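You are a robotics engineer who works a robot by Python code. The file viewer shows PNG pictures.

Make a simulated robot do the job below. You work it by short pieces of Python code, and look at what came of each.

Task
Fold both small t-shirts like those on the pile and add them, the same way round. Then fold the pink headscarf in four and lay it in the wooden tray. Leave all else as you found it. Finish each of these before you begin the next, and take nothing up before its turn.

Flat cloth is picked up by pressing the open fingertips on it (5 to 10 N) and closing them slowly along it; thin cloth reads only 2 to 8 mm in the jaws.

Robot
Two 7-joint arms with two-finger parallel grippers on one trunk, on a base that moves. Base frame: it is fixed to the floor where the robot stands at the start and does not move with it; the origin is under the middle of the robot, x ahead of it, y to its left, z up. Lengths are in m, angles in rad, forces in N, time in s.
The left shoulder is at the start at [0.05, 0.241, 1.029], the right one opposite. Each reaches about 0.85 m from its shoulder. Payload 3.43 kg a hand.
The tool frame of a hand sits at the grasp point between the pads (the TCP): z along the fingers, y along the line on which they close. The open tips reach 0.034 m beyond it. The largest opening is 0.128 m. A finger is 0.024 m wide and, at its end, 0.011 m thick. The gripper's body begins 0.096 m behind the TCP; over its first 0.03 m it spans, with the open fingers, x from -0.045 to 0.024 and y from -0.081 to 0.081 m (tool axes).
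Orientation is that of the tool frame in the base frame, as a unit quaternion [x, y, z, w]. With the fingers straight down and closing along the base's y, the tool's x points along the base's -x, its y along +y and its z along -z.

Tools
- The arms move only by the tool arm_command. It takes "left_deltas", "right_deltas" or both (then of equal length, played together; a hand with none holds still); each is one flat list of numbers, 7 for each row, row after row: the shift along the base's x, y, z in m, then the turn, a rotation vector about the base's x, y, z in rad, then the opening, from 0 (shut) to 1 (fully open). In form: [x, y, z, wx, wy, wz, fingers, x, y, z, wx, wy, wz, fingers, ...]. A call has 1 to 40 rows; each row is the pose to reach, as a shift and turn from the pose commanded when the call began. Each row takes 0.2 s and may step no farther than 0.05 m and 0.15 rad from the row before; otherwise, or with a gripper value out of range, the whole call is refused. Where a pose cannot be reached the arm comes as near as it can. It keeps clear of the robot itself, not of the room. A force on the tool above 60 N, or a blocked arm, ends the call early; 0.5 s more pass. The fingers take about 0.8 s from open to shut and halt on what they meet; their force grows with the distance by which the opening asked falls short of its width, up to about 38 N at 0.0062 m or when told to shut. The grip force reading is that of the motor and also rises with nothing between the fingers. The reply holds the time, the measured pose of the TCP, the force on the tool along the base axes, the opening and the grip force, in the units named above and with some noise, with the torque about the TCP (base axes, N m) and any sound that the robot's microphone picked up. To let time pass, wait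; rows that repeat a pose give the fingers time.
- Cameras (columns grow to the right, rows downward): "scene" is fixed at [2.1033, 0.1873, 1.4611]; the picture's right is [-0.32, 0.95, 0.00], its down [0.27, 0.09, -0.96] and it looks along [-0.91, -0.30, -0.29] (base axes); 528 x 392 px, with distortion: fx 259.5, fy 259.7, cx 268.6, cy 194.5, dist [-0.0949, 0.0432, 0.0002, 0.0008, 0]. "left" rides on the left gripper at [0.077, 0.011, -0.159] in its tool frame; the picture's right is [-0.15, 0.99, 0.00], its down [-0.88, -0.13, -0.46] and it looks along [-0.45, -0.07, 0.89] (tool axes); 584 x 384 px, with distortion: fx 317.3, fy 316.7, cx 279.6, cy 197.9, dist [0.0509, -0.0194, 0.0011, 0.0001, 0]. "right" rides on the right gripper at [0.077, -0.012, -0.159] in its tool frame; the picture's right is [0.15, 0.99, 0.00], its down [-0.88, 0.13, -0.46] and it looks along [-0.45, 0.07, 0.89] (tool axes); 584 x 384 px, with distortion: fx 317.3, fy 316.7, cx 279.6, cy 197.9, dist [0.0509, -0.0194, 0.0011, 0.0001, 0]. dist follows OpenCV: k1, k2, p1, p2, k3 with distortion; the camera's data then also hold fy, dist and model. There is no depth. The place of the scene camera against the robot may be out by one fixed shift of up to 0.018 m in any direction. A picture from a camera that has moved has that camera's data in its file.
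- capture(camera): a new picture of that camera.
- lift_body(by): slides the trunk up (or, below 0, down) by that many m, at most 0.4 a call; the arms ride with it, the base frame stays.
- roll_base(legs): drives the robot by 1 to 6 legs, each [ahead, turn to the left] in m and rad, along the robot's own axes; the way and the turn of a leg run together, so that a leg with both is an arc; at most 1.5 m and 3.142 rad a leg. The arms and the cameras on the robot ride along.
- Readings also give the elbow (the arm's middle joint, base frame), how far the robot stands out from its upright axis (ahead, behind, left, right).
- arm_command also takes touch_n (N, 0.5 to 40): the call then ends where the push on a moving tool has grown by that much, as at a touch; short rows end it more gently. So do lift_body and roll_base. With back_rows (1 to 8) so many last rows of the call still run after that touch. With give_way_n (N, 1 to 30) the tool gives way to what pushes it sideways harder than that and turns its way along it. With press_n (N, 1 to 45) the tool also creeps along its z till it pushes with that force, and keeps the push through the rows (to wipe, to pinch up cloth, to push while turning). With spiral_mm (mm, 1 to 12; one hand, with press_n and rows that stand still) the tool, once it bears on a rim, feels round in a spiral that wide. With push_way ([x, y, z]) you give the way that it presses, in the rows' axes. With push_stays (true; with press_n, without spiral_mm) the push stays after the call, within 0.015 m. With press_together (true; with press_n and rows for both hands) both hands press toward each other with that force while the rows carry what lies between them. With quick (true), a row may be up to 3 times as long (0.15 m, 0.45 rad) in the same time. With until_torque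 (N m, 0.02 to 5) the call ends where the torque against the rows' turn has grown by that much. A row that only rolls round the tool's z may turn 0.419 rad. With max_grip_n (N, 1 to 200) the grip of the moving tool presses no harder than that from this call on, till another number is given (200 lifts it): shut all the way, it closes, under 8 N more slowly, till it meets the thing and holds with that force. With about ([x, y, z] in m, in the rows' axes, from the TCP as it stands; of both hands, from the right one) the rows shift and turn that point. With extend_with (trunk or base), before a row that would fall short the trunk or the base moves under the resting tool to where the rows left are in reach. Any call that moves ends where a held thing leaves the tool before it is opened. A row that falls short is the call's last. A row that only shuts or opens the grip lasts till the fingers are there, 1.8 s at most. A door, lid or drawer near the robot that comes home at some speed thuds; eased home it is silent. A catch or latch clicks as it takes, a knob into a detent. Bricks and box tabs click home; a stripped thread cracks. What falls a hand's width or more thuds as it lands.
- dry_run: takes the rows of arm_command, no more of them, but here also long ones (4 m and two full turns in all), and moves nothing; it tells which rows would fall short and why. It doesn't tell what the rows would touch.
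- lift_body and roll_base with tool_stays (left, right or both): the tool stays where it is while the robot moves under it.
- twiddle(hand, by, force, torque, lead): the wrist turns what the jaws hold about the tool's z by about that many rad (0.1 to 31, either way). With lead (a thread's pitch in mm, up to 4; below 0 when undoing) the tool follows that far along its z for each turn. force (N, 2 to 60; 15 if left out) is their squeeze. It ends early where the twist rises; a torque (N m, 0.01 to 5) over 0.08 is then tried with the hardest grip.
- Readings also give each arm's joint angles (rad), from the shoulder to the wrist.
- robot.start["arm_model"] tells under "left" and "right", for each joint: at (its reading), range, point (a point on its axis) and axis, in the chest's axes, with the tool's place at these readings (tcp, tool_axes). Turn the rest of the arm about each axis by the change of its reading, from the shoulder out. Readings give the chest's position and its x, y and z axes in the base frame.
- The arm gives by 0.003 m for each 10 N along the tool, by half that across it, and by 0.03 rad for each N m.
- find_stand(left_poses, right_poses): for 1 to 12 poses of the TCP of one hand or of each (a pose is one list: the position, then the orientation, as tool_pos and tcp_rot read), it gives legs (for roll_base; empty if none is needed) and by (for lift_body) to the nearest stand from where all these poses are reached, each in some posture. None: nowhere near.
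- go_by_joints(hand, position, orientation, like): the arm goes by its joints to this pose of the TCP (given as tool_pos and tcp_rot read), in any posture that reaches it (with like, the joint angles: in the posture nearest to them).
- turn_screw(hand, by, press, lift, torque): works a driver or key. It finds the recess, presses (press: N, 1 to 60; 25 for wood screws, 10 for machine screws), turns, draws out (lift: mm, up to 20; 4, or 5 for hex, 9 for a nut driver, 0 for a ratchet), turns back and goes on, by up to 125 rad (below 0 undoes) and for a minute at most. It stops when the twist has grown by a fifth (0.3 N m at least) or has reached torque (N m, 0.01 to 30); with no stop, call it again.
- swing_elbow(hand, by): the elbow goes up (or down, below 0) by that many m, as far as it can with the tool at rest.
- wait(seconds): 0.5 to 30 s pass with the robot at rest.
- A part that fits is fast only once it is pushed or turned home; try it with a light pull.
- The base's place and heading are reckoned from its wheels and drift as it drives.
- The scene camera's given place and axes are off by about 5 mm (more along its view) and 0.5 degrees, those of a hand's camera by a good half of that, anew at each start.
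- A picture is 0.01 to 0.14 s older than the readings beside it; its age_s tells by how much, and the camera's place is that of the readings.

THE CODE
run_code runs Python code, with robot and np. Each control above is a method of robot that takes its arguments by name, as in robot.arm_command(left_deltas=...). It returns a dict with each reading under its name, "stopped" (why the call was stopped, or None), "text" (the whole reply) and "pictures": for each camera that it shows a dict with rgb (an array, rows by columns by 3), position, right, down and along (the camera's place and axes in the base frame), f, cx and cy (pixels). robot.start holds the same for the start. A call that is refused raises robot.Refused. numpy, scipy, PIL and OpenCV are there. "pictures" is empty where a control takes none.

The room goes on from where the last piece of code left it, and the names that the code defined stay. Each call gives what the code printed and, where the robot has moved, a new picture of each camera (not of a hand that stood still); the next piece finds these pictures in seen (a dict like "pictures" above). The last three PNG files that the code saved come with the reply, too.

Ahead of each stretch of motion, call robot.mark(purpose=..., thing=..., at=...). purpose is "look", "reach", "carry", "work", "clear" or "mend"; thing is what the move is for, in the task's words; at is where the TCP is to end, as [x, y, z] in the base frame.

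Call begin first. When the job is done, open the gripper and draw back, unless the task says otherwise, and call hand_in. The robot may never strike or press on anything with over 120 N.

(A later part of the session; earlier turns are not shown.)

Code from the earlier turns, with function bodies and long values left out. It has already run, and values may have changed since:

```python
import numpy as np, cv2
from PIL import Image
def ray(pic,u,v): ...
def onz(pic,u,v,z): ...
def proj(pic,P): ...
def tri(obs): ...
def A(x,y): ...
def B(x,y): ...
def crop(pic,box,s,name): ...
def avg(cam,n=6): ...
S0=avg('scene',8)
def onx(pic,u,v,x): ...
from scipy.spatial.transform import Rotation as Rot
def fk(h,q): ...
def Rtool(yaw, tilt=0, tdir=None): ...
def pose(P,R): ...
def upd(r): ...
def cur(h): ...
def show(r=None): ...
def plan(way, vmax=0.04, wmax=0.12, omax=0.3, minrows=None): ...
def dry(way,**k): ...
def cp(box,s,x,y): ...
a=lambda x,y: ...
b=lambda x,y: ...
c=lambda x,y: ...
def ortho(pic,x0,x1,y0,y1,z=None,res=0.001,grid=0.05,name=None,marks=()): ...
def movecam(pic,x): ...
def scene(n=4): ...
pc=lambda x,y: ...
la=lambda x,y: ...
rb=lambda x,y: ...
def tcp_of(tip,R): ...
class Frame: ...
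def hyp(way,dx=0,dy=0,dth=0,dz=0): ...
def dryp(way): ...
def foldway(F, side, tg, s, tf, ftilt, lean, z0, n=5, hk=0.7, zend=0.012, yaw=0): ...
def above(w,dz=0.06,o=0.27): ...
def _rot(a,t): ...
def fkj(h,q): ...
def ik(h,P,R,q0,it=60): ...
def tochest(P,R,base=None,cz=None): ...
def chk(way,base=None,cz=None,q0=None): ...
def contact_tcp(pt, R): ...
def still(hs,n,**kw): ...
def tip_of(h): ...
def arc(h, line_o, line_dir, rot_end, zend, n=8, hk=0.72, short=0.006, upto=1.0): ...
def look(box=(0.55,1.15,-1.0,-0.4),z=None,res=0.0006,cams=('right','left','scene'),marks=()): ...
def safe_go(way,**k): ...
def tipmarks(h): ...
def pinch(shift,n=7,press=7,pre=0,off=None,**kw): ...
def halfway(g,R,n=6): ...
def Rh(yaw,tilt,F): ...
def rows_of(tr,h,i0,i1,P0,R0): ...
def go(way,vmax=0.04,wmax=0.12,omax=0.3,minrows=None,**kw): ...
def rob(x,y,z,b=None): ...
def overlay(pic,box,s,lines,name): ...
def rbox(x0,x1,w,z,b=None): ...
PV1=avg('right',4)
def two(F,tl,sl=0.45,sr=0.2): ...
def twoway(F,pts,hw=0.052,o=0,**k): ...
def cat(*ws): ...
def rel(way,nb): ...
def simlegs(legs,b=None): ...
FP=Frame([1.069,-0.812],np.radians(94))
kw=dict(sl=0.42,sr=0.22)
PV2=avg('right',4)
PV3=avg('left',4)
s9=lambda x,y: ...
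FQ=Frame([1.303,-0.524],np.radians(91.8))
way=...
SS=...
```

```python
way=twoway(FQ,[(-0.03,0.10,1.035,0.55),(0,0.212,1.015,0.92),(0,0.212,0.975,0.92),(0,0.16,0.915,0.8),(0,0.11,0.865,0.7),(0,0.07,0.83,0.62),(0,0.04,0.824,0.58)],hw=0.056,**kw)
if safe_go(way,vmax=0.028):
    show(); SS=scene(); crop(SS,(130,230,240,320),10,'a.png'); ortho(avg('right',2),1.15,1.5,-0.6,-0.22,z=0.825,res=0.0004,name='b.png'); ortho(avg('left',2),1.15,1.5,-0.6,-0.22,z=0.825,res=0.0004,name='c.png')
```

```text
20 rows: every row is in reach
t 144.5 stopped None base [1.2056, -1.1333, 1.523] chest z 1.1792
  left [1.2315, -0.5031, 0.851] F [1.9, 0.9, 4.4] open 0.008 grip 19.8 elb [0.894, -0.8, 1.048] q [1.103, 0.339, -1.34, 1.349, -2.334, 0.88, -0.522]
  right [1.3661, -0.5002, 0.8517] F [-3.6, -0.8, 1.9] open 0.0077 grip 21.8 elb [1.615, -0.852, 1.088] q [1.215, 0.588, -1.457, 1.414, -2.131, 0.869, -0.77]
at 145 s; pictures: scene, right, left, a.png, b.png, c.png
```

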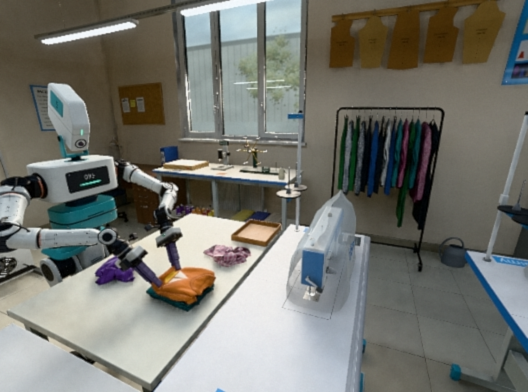

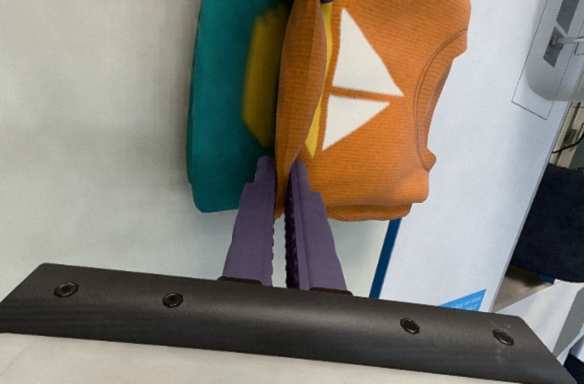

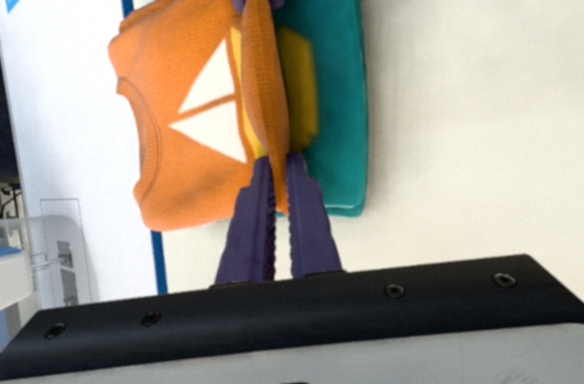

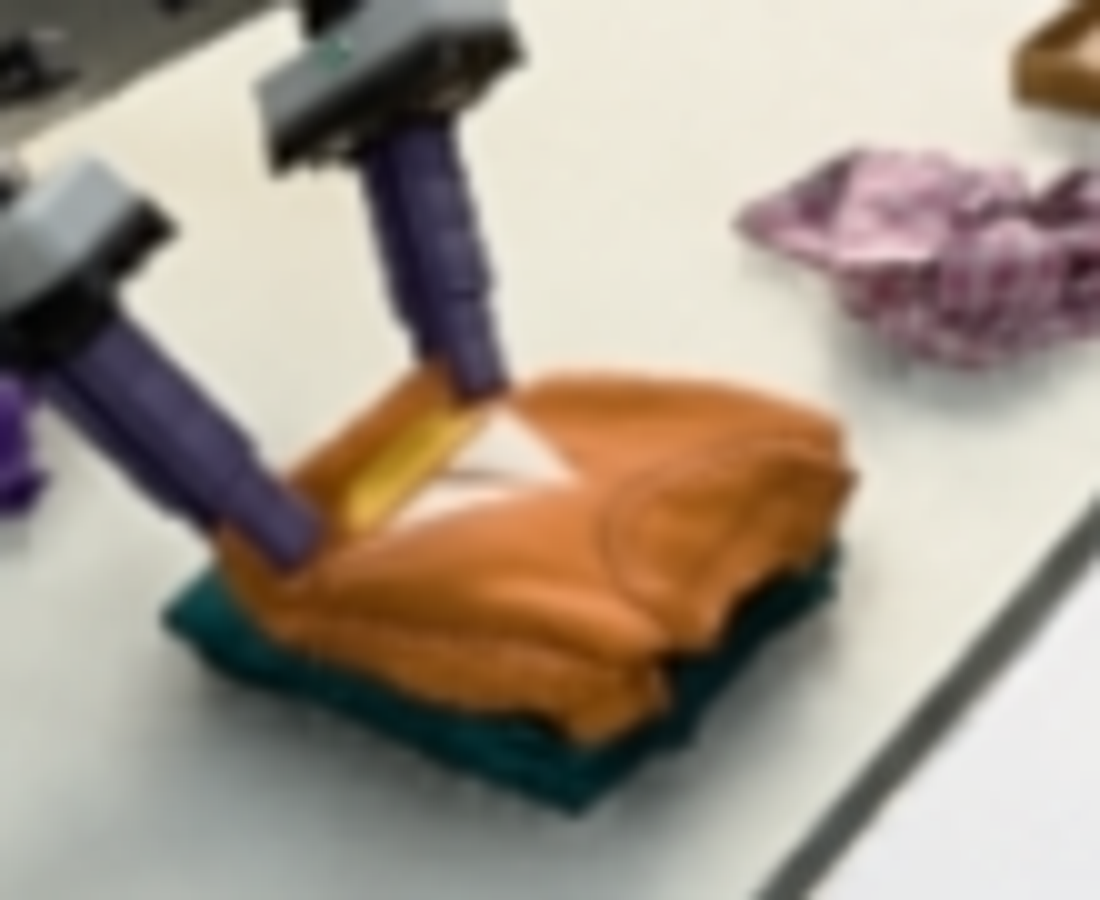

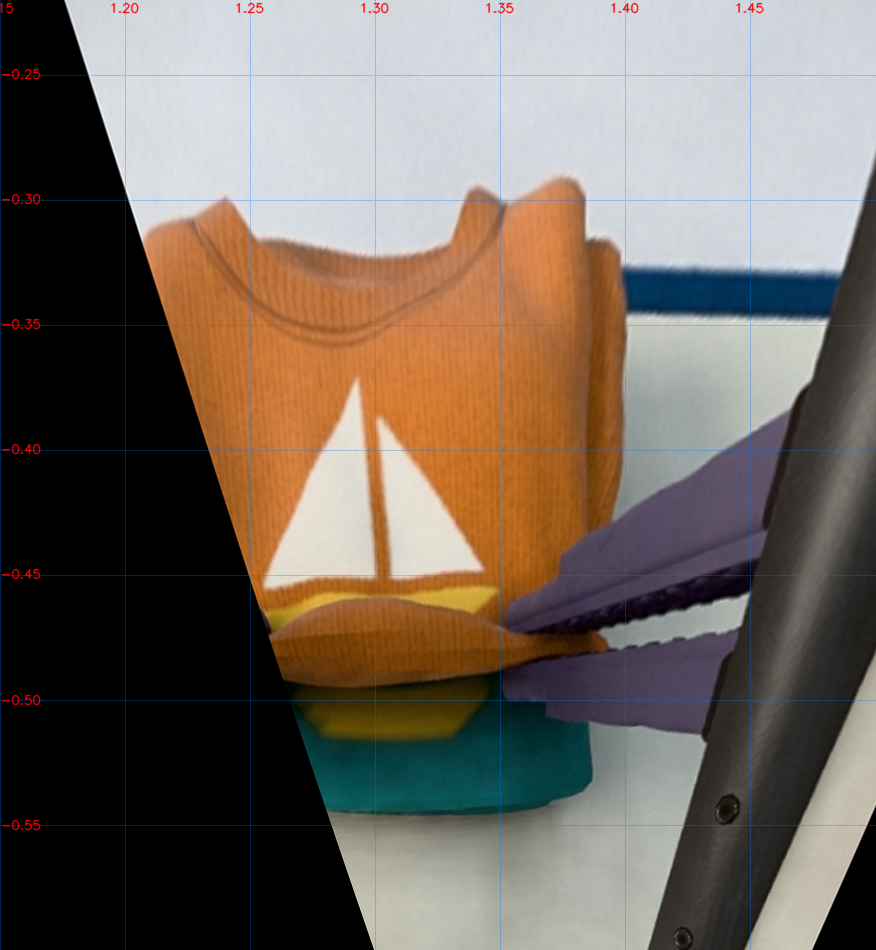

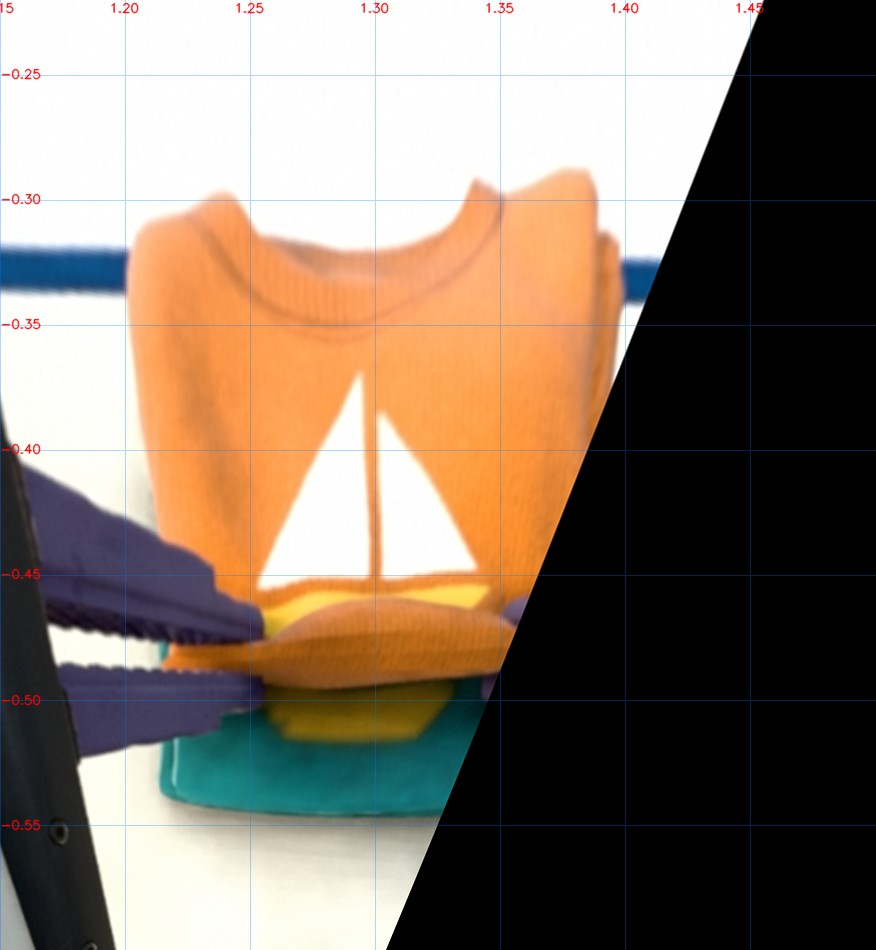

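```python
robot.mark(purpose='clear',thing='orange t-shirt on the pile',at=[1.42,-0.68,1.02])
way=cat(twoway(FQ,[(0,0.02,0.838,0.5)],hw=0.056,o=0.4,**kw),twoway(FQ,[(0,-0.025,0.865,0.45)],hw=0.06,o=0.5,**kw),twoway(FQ,[(0,-0.12,0.99,0.2)],hw=0.10,o=0.8,**kw))
if safe_go(way,minrows=[5,2,1]):
    show(); K=look(box=(1.1,1.55,-0.92,-0.25),z=0.825,res=0.0006,cams=('right','left')); SS=scene(); crop(SS,(130,230,240,320),10,'c.png')
```

```text
12 rows: every row is in reach
t 148.1 stopped None base [1.2056, -1.1333, 1.523] chest z 1.1791
  left [1.1929, -0.6535, 1.0188] F [0.0, 1.5, -1.1] open 0.1026 grip 0.1 elb [0.835, -0.796, 1.125] q [1.34, 0.541, -1.119, 1.838, -1.744, 1.485, -0.312]
  right [1.4145, -0.6468, 1.0219] F [-2.4, 1.3, -2.2] open 0.1022 grip 0.2 elb [1.679, -0.89, 1.173] q [1.515, 0.855, -1.279, 1.794, -1.557, 1.531, -0.737]
at 148 s; pictures: scene, right, left, a.png, b.png, c.png
```

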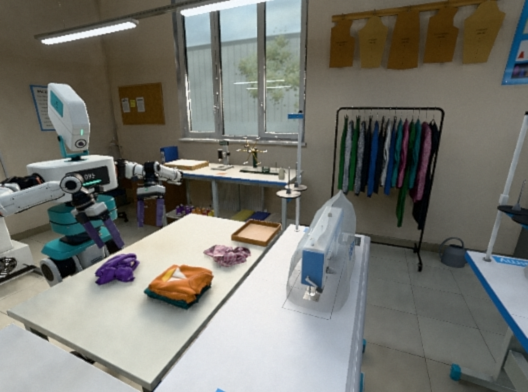

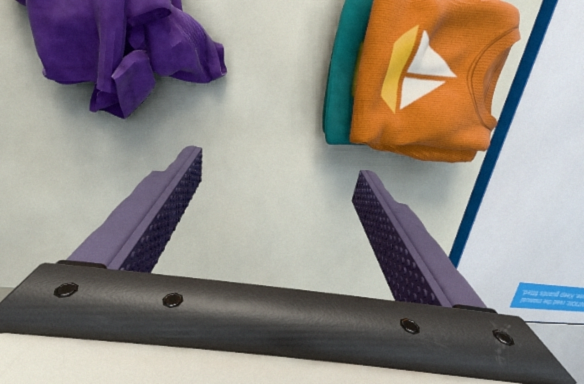

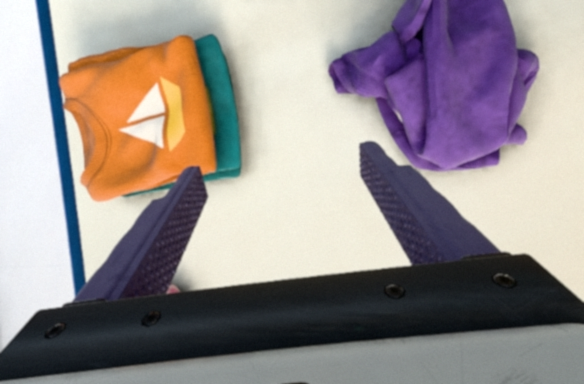

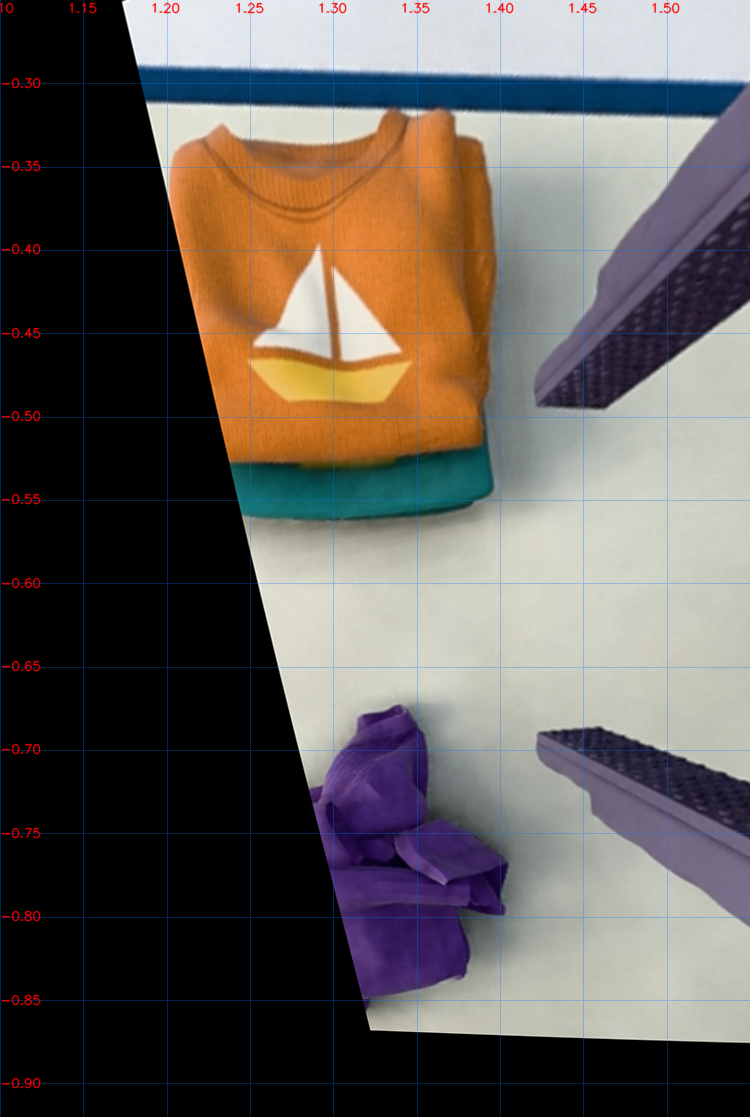

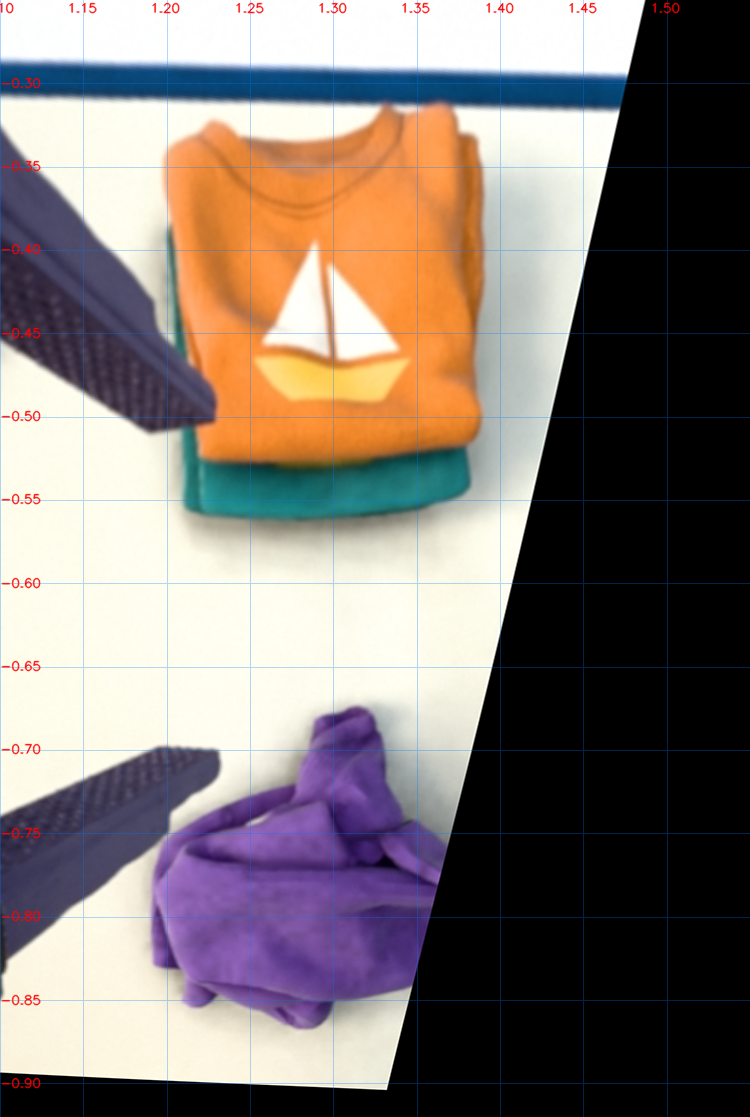

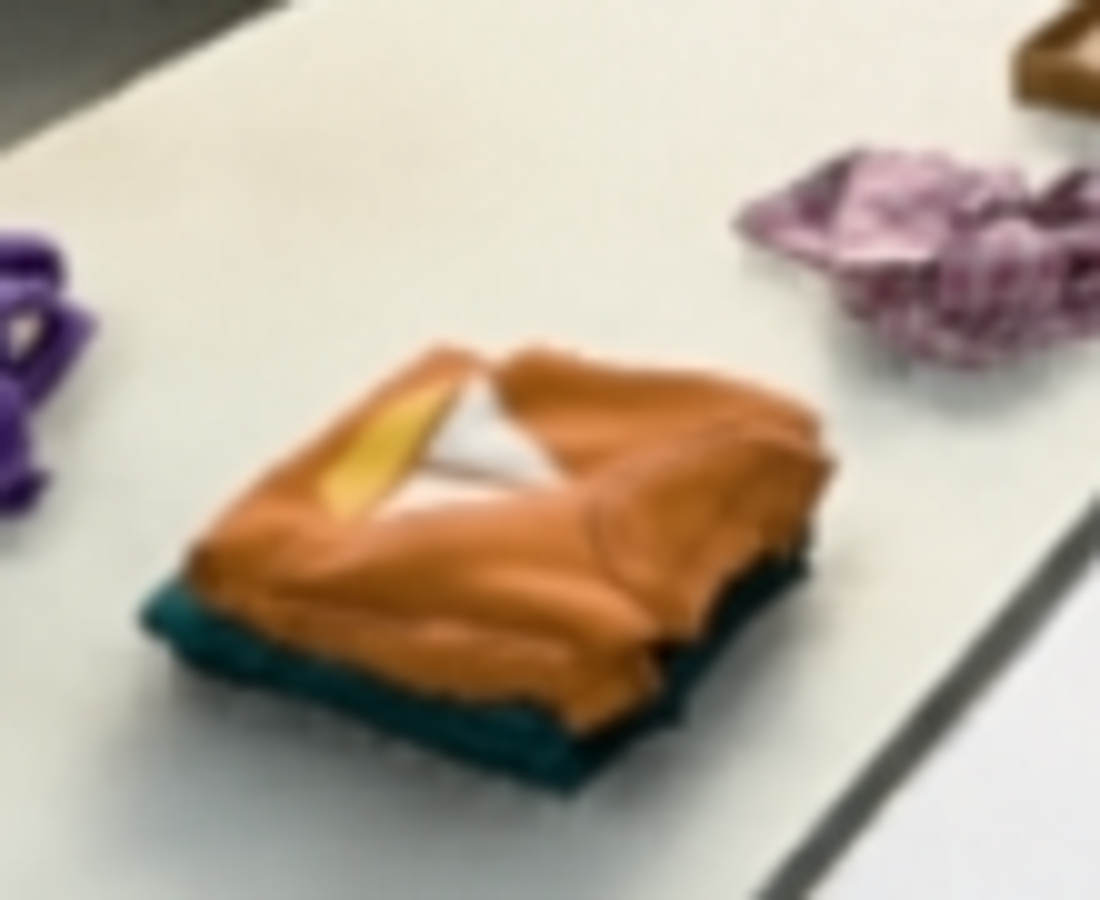

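```python
KR,KL=K['right'],K['left']
def oq(pic,x,y,z): return tuple(proj(pic,[x,y,z])[0])
def tri2(a,b,z,box=(1.1,-0.25),res=0.0006,pa=None,pb=None):
    f=lambda pic,q:oq(pic,box[0]+q[0]*res,box[1]-q[1]*res,z)
    return tri([(pa or KR,*f(pa or KR,a)),(pb or KL,*f(pb or KL,b))])
s10=lambda x,y:cp((130,230),10,x,y)
print('sail top',tri([(KR,*oq(KR,1.1+319*.0006,-0.25-243*.0006,0.825)),(SS,*s10(565,485))]))
print('sail right',tri([(KR,*oq(KR,1.1+402*.0006,-0.25-351*.0006,0.825)),(SS,*s10(370,518))]))
print('teal near right',tri2((493,492),(470,490),0.825), tri([(KR,*oq(KR,1.1+493*.0006,-0.25-492*.0006,0.825)),(SS,*s10(142,612))]))
crop(KR,(10,0,250,130),6,'a.png'); crop(KL,(310,0,560,185),6,'b.png'); crop(PV2,(0,50,200,245),7,'c.png')
```

```text
sail top (array([ 1.2954, -0.4015,  0.8283]), [array([-2.9,  2.3]), array([ 0.7, -0.7])])
sail right (array([ 1.3423, -0.4621,  0.826 ]), [array([-0.8,  0.7]), array([ 0.3, -0.2])])
teal near right (array([ 1.3976, -0.5316,  0.7935]), [array([0.6, 0.1]), array([ 0.6, -0.1])]) (array([ 1.3967, -0.5342,  0.799 ]), [array([ 0.4, -0.4]), array([-0.2,  0.1])])
at 148 s; pictures: a.png, b.png, c.png
```

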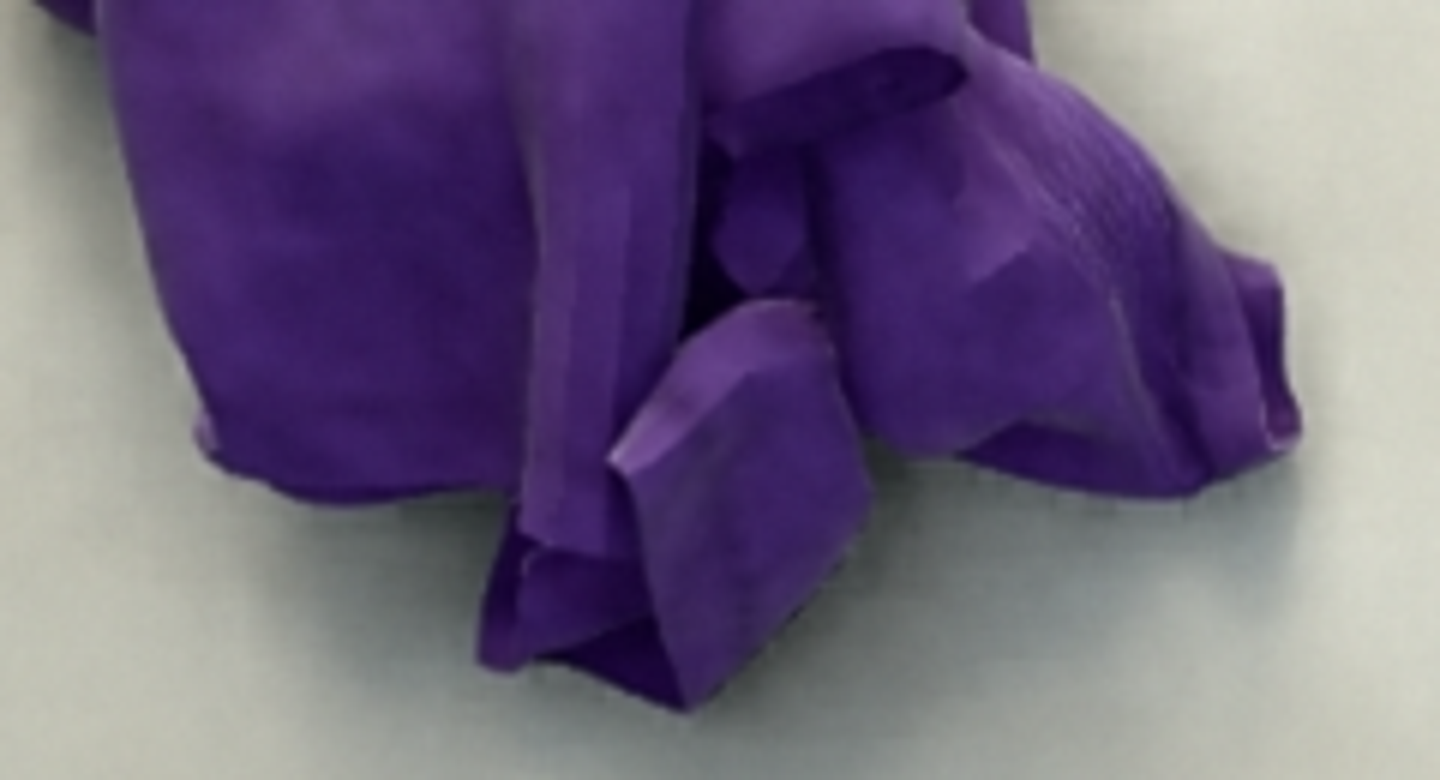

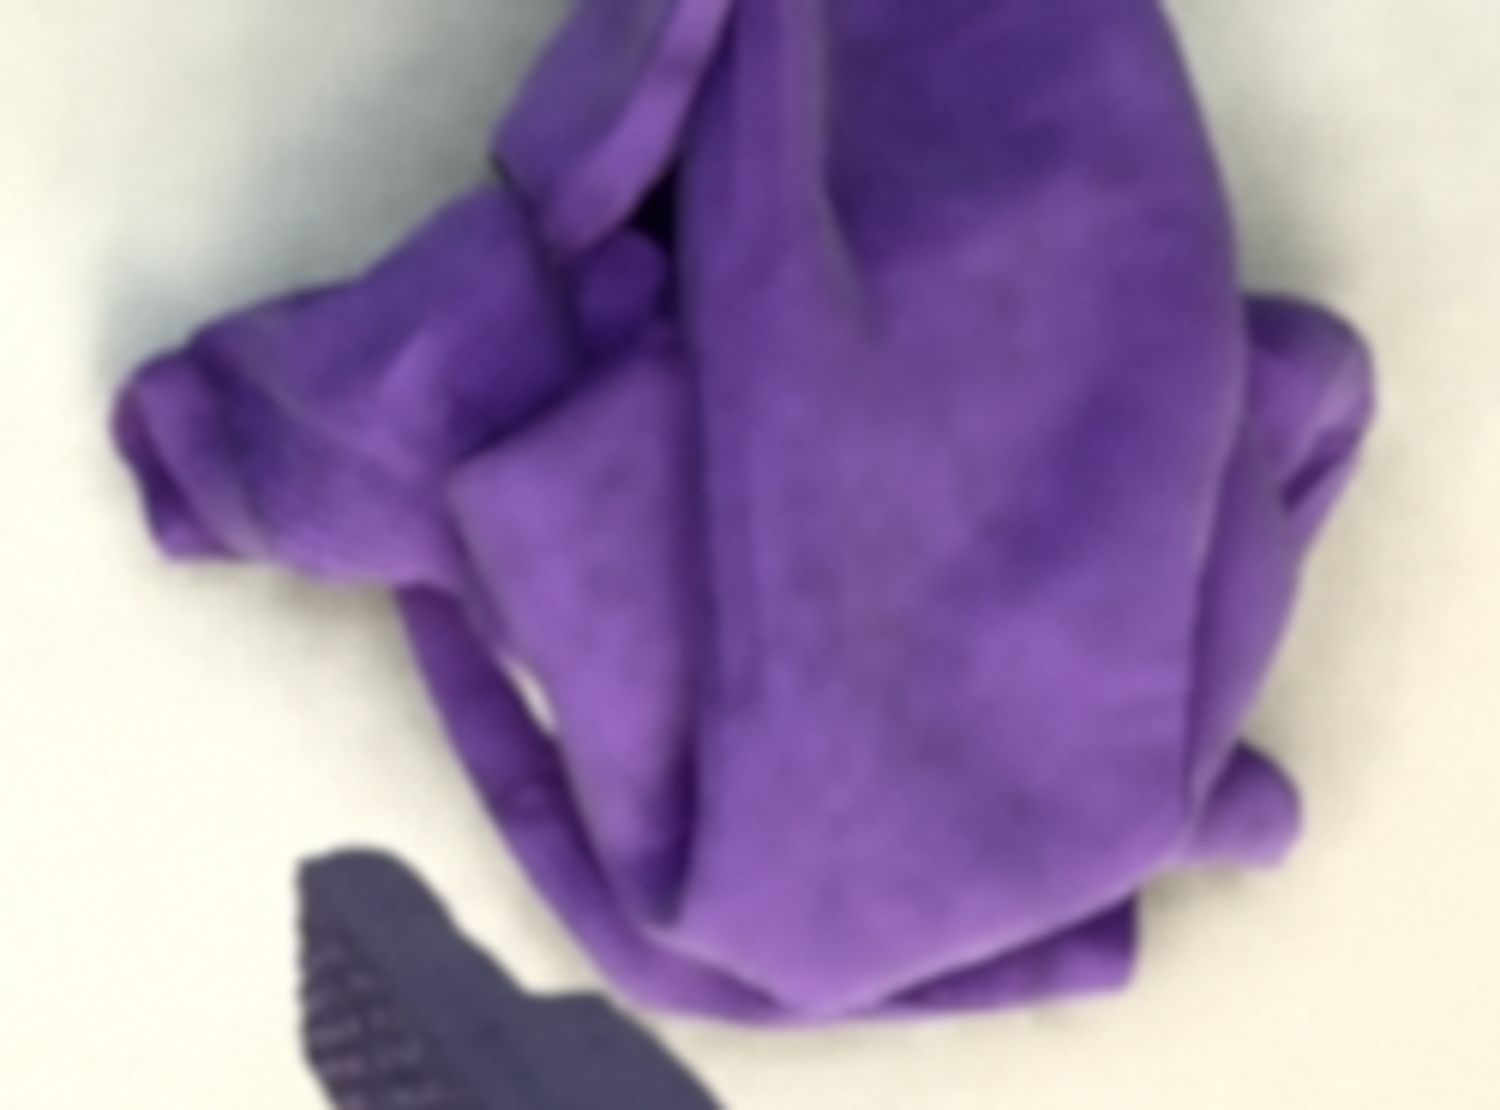

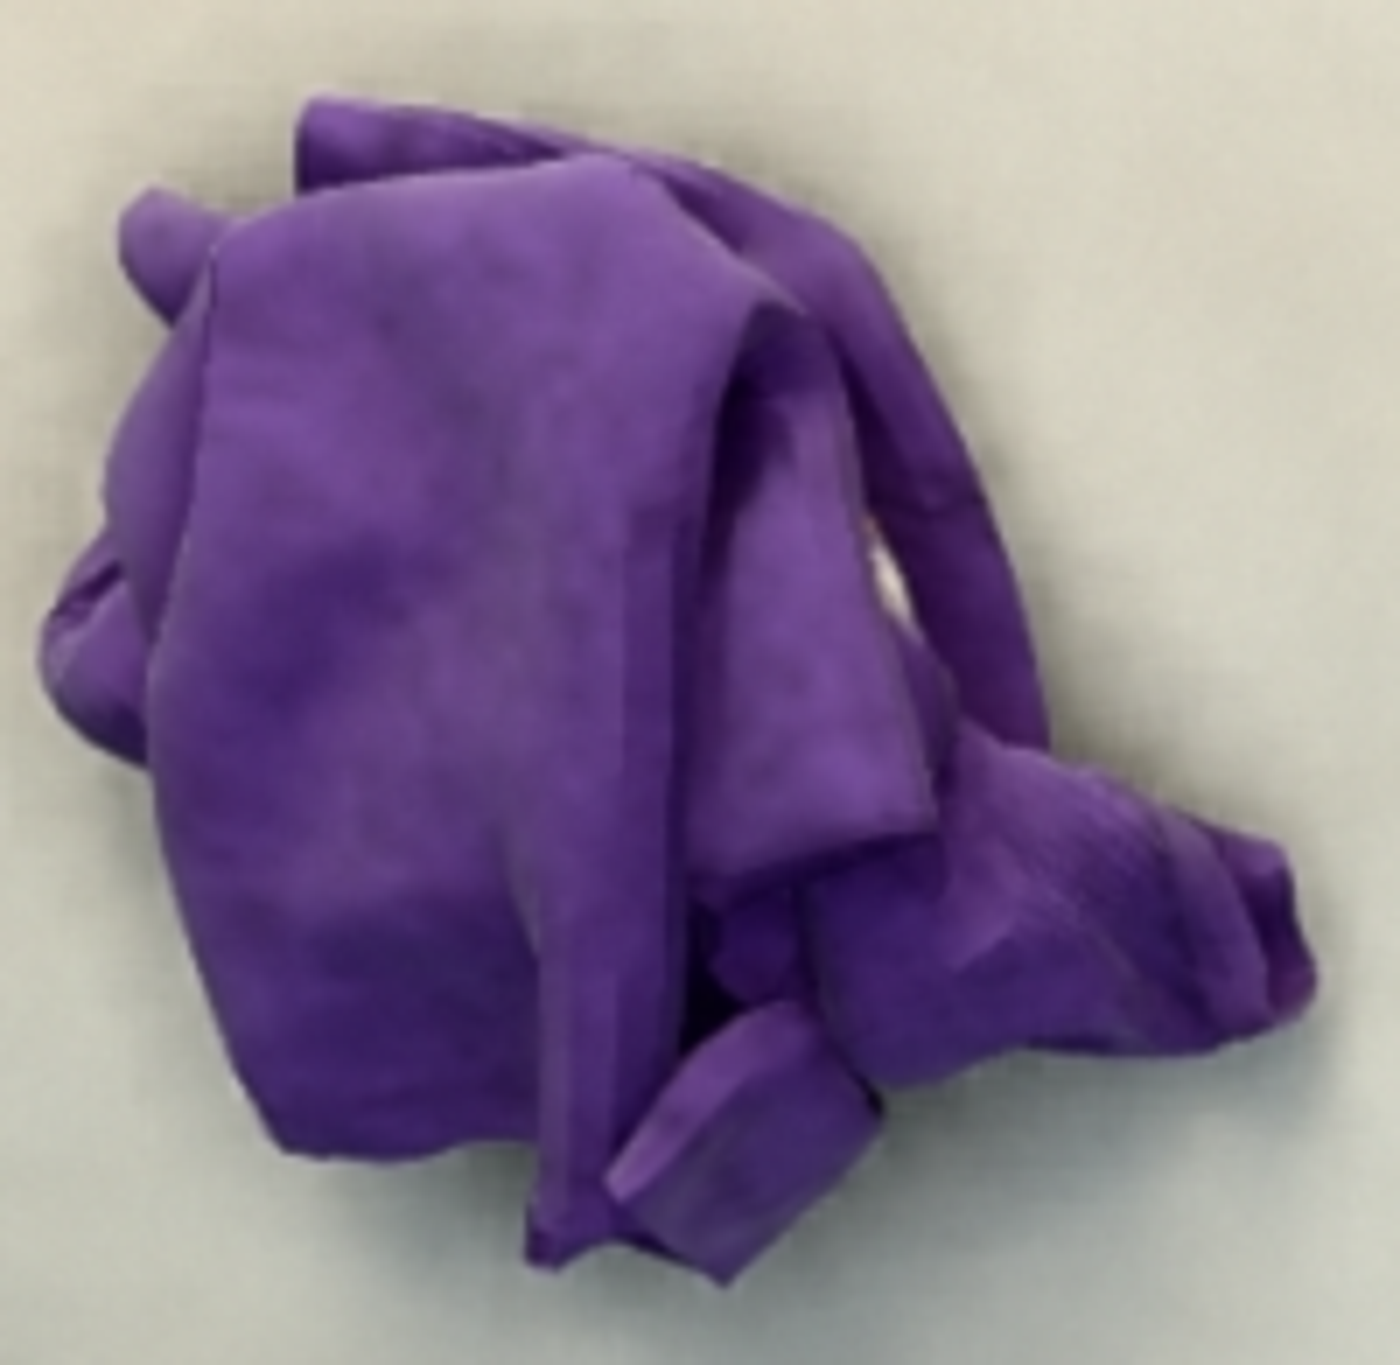

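```python
ka=lambda x,y:cp((10,0),6,x,y); kb=lambda x,y:cp((310,0),6,x,y); kc=lambda x,y:cp((0,50),7,x,y)
for nm,a_,c_ in (('A',(610,460),(605,1190)),('A2',(690,712),(722,1285)),('B',(525,515),(535,1215)),('left',(200,440),(280,1148)),('lobe',(1295,440),(1310,990)),('flaptop',(815,305),(790,1003))):
    print(nm,tri([(KR,*ka(*a_)),(PV2,*kc(*c_))]))
print('peak',tri([(KL,*kb(450,475)),(PV2,*kc(938,825))]))
def enh(pic,box,s,name,g=0.6):
    im=pic['rgb'][box[1]:box[3],box[0]:box[2]].astype(np.float32)/255
    im=cv2.resize(im,None,fx=s,fy=s,interpolation=cv2.INTER_CUBIC).clip(0,1)
    L=im.mean(2); Lb=cv2.GaussianBlur(L,(0,0),4*s); k=(L/(Lb+0.02))**0.9
    im=(im**g*k[...,None]).clip(0,1); Image.fromarray((im*255).astype(np.uint8)).save(name)
enh(PV1,(370,5,560,200),7,'a.png'); enh(avg('right',10),(10,0,250,130),6,'b.png'); enh(S0,(88,245,148,295),20,'c.png')
```

```text
A (array([ 1.3666, -0.7783,  0.836 ]), [array([-0.6, -0.3]), array([0.5, 0.1])])
A2 (array([ 1.408 , -0.7776,  0.7772]), [array([-0.8, -0.3]), array([0.6, 0.2])])
B (array([ 1.3773, -0.7935,  0.8234]), [array([-0.8, -0.3]), array([0.6, 0.1])])
left (array([ 1.3757, -0.8435,  0.8046]), [array([1.8, 0.6]), array([-1.4, -0.2])])
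lobe (array([ 1.3355, -0.6711,  0.7695]), [array([-0.6, -0.4]), array([0.5, 0.2])])
flaptop (array([ 1.3353, -0.7542,  0.8189]), [array([-2. , -1.1]), array([1.6, 0.5])])
peak (array([ 1.2972, -0.7323,  0.8208]), [array([ 0.4, -1.6]), array([ 0.6, -1.2])])
at 148 s; pictures: a.png, b.png, c.png
```

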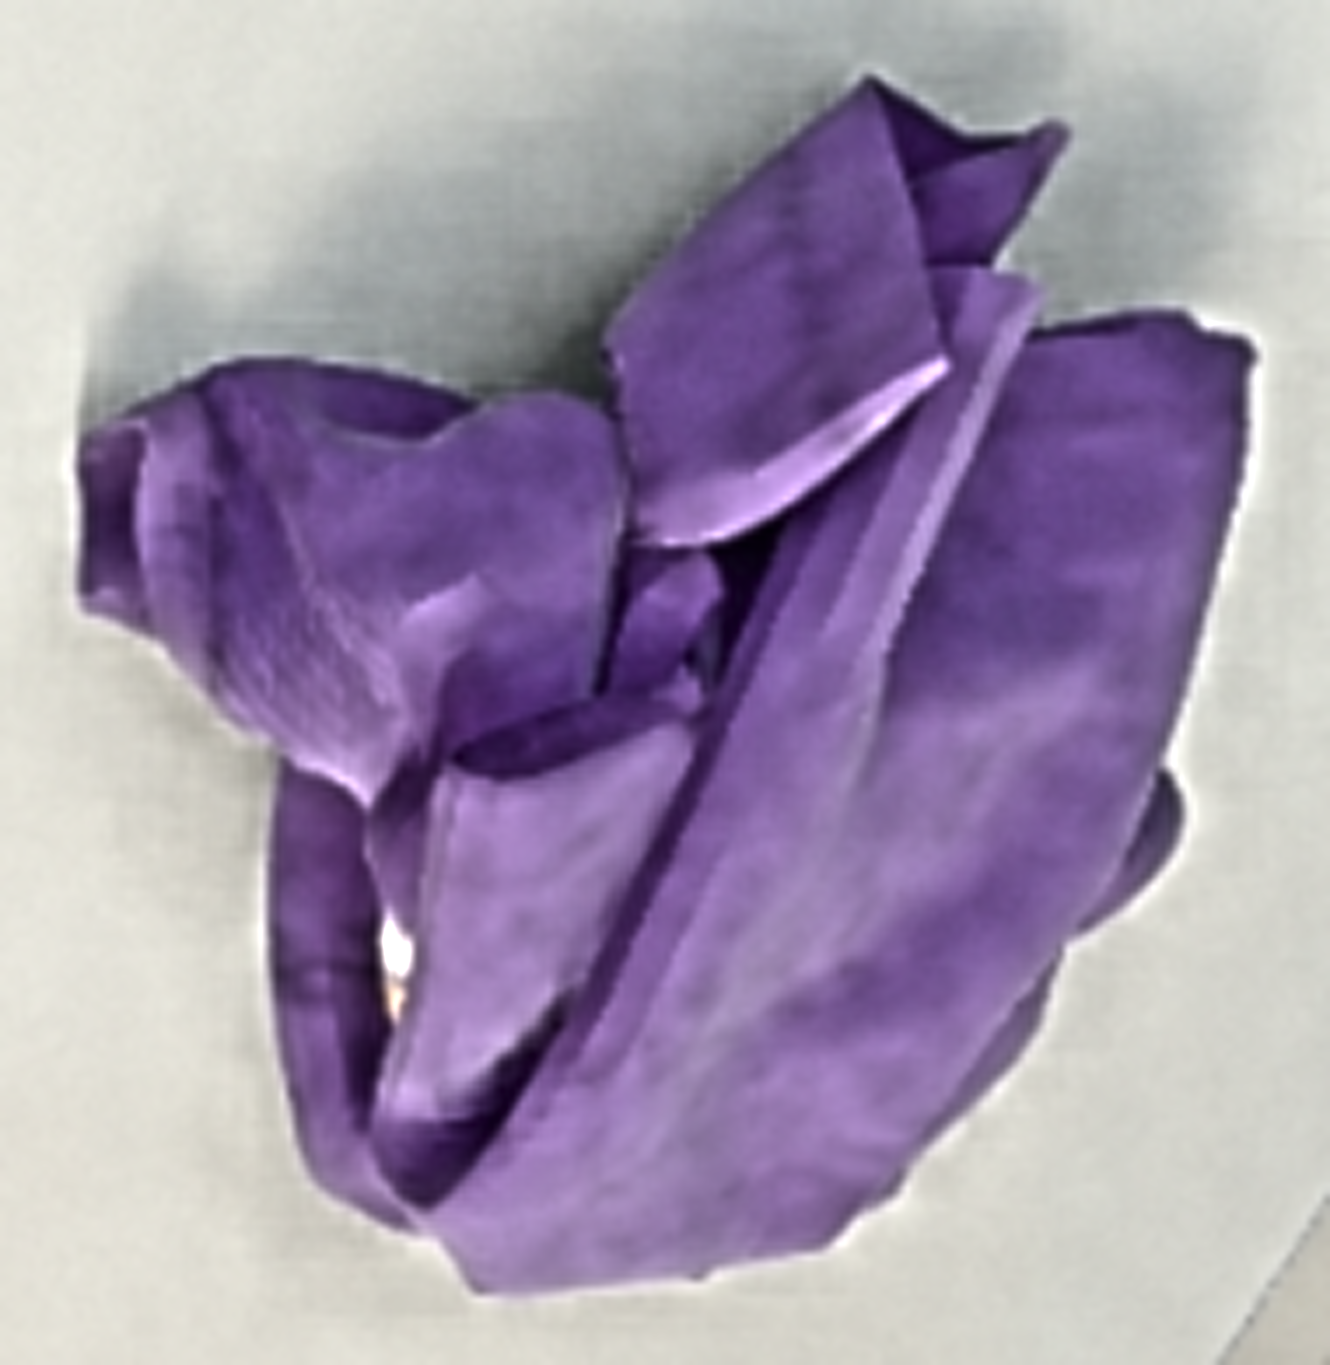

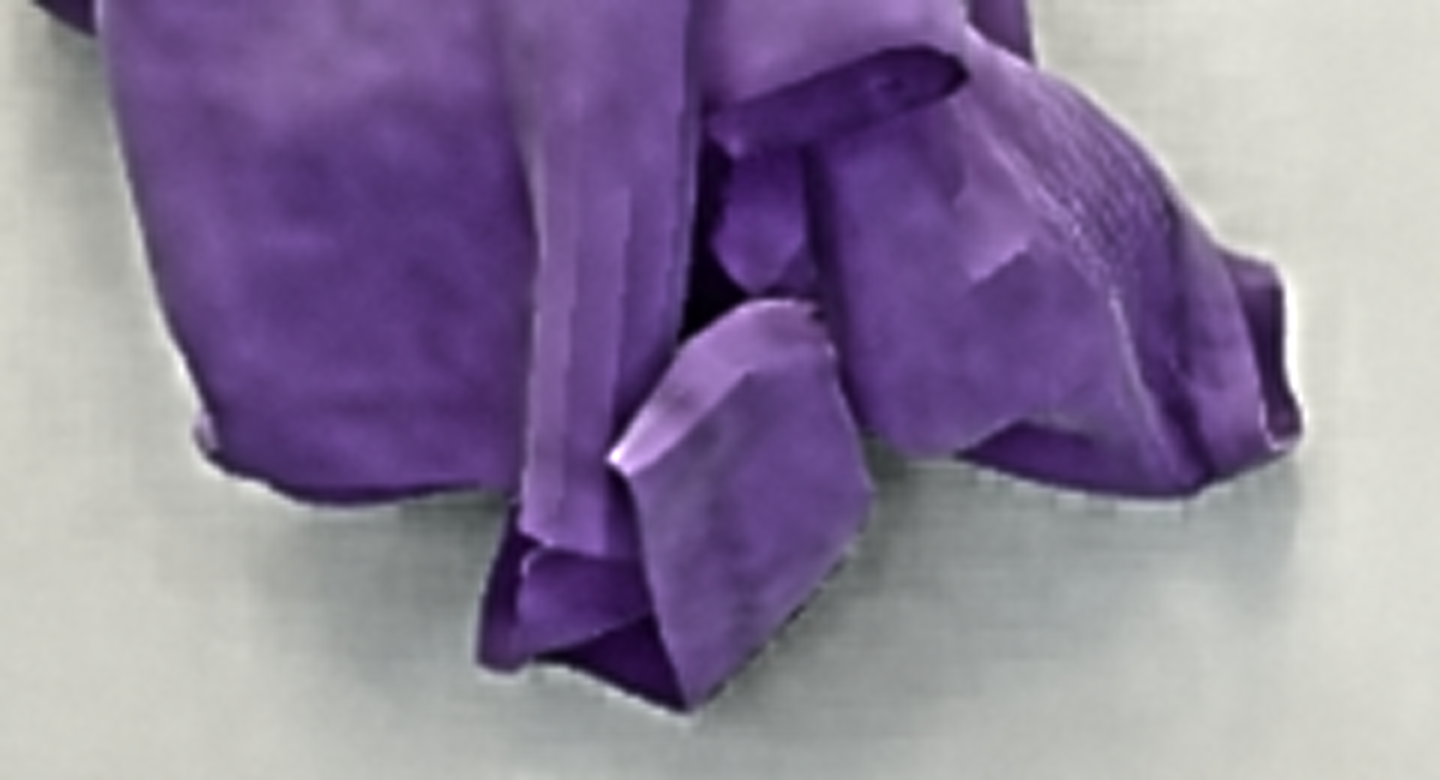

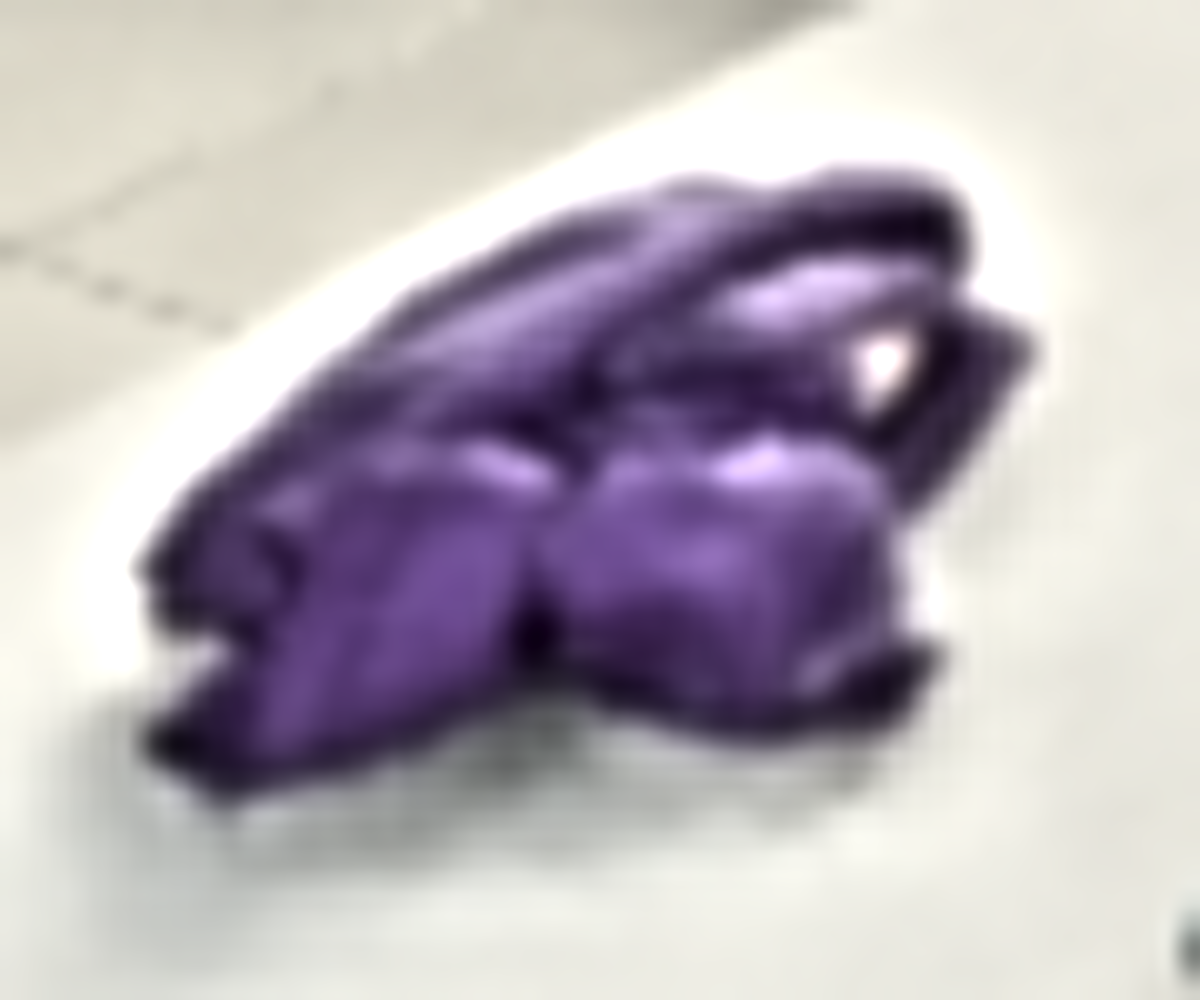

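```python
def Rdir(zdir,ydir):
    z=np.array(zdir,float); z/=np.linalg.norm(z); y=np.array(ydir,float); y-=z*(y@z); y/=np.linalg.norm(y)
    return Rot.from_matrix(np.stack([np.cross(y,z),y,z],1))
Ra=Rot.from_rotvec([0,0.8,0])*Rtool(np.radians(85),0)
print(Ra.as_matrix())
way={'right':[(tcp_of([1.45,-0.78,0.93],Rot.from_rotvec([0,0.55,0])*Rtool(np.radians(55),0)),Rot.from_rotvec([0,0.55,0])*Rtool(np.radians(55),0),0.6),(tcp_of([1.435,-0.835,0.85],Ra),Ra,0.5)]}
chk(way)
robot.mark(purpose='reach',thing='purple t-shirt, hem corner',at=[1.385,-0.835,0.825])
if safe_go(way):
    show(); K1=avg('right',8); enh(K1,(180,0,500,260),4.5,'a.png')
```

```text
[[-0.0607 -0.6941 -0.7174]
 [-0.9962  0.0872  0.    ]
 [ 0.0625  0.7146 -0.6967]]
0  r e=0.000 mg=0.44(j4) q=[ 1.2  1.4 -1.2  2.1 -1.2  1.3 -2. ]
1  r e=0.000 mg=0.04(j7) q=[ 0.8  1.5 -1.3  2.1 -1.   0.9 -3. ]
13 rows: every row is in reach
t 151.3 stopped None base [1.2056, -1.1333, 1.523] chest z 1.1792
  left [1.1933, -0.6535, 1.0188] F [0.3, 0.6, -0.3] open 0.1026 grip 0.1 elb [0.835, -0.796, 1.125] q [1.342, 0.539, -1.121, 1.836, -1.744, 1.485, -0.312]
  right [1.4591, -0.835, 0.8734] F [-0.5, 0.2, -1.7] open 0.0633 grip 0.0 elb [1.757, -1.079, 1.157] q [0.859, 1.508, -1.33, 2.063, -0.967, 0.908, -2.969]
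at 151 s; pictures: scene, right, a.png
```

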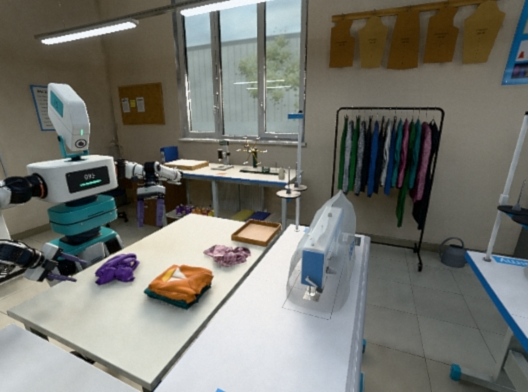

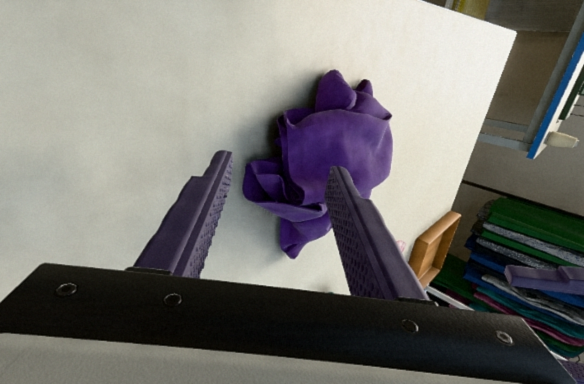

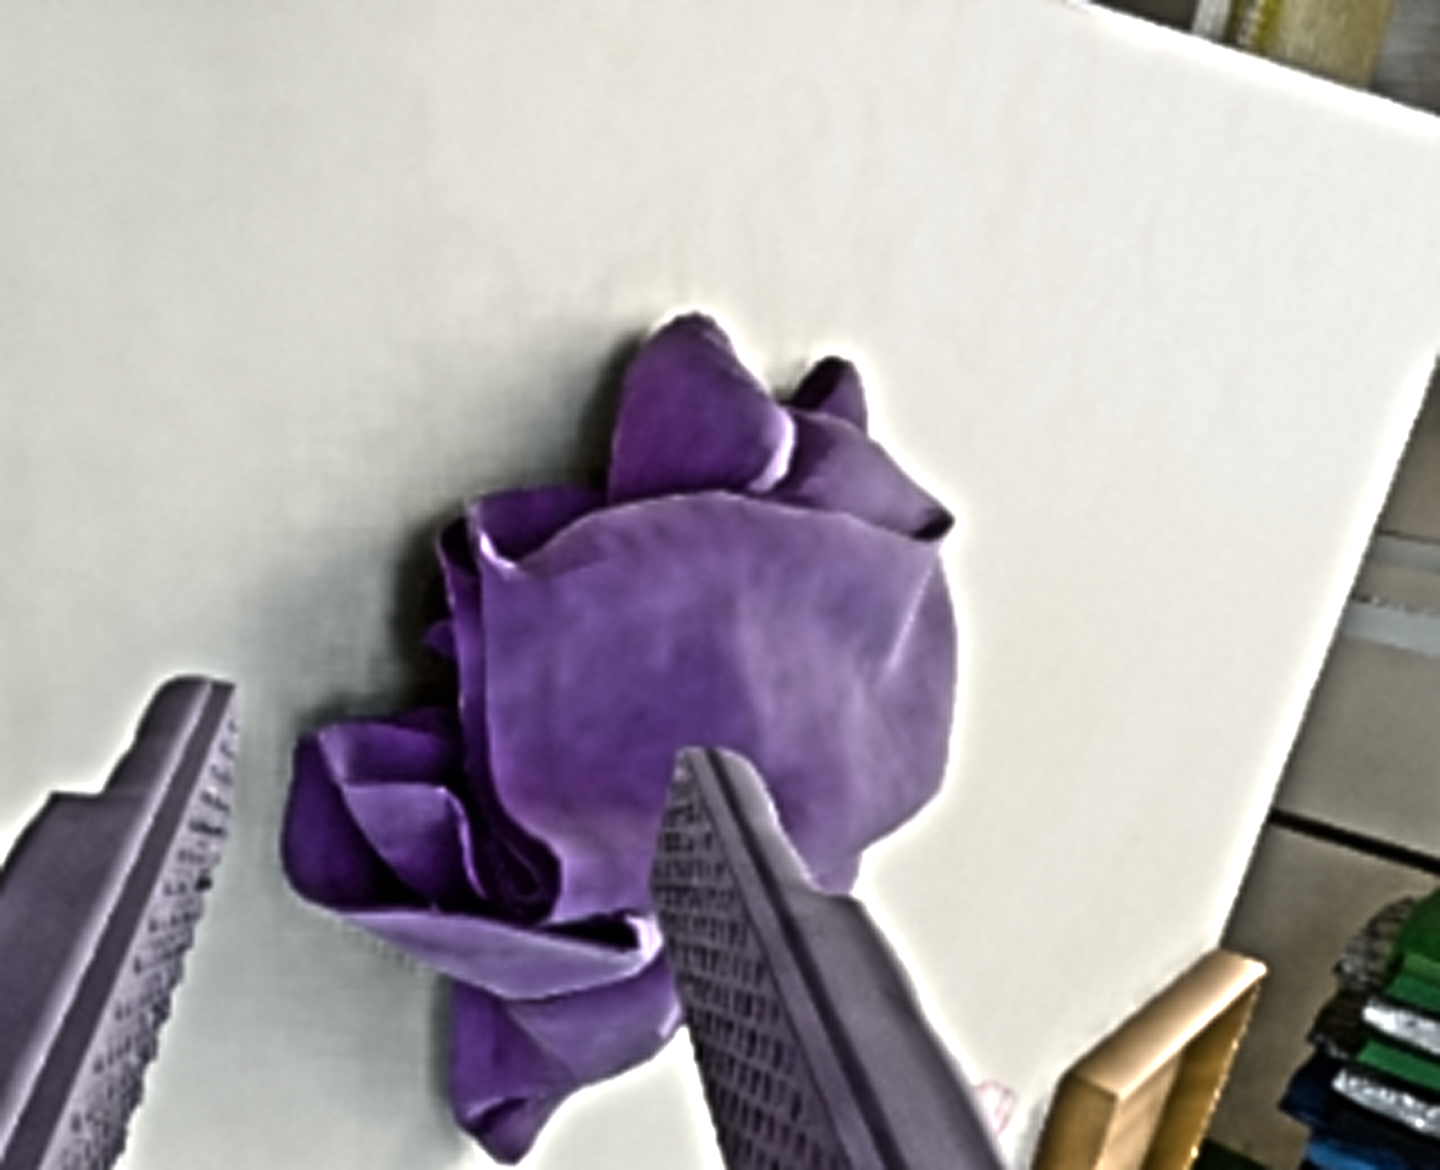

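```python
PV4=avg('right',16); enh(PV4,(235,95,345,230),10,'a.png',g=0.4)
```

```text
at 151 s; pictures: a.png
```

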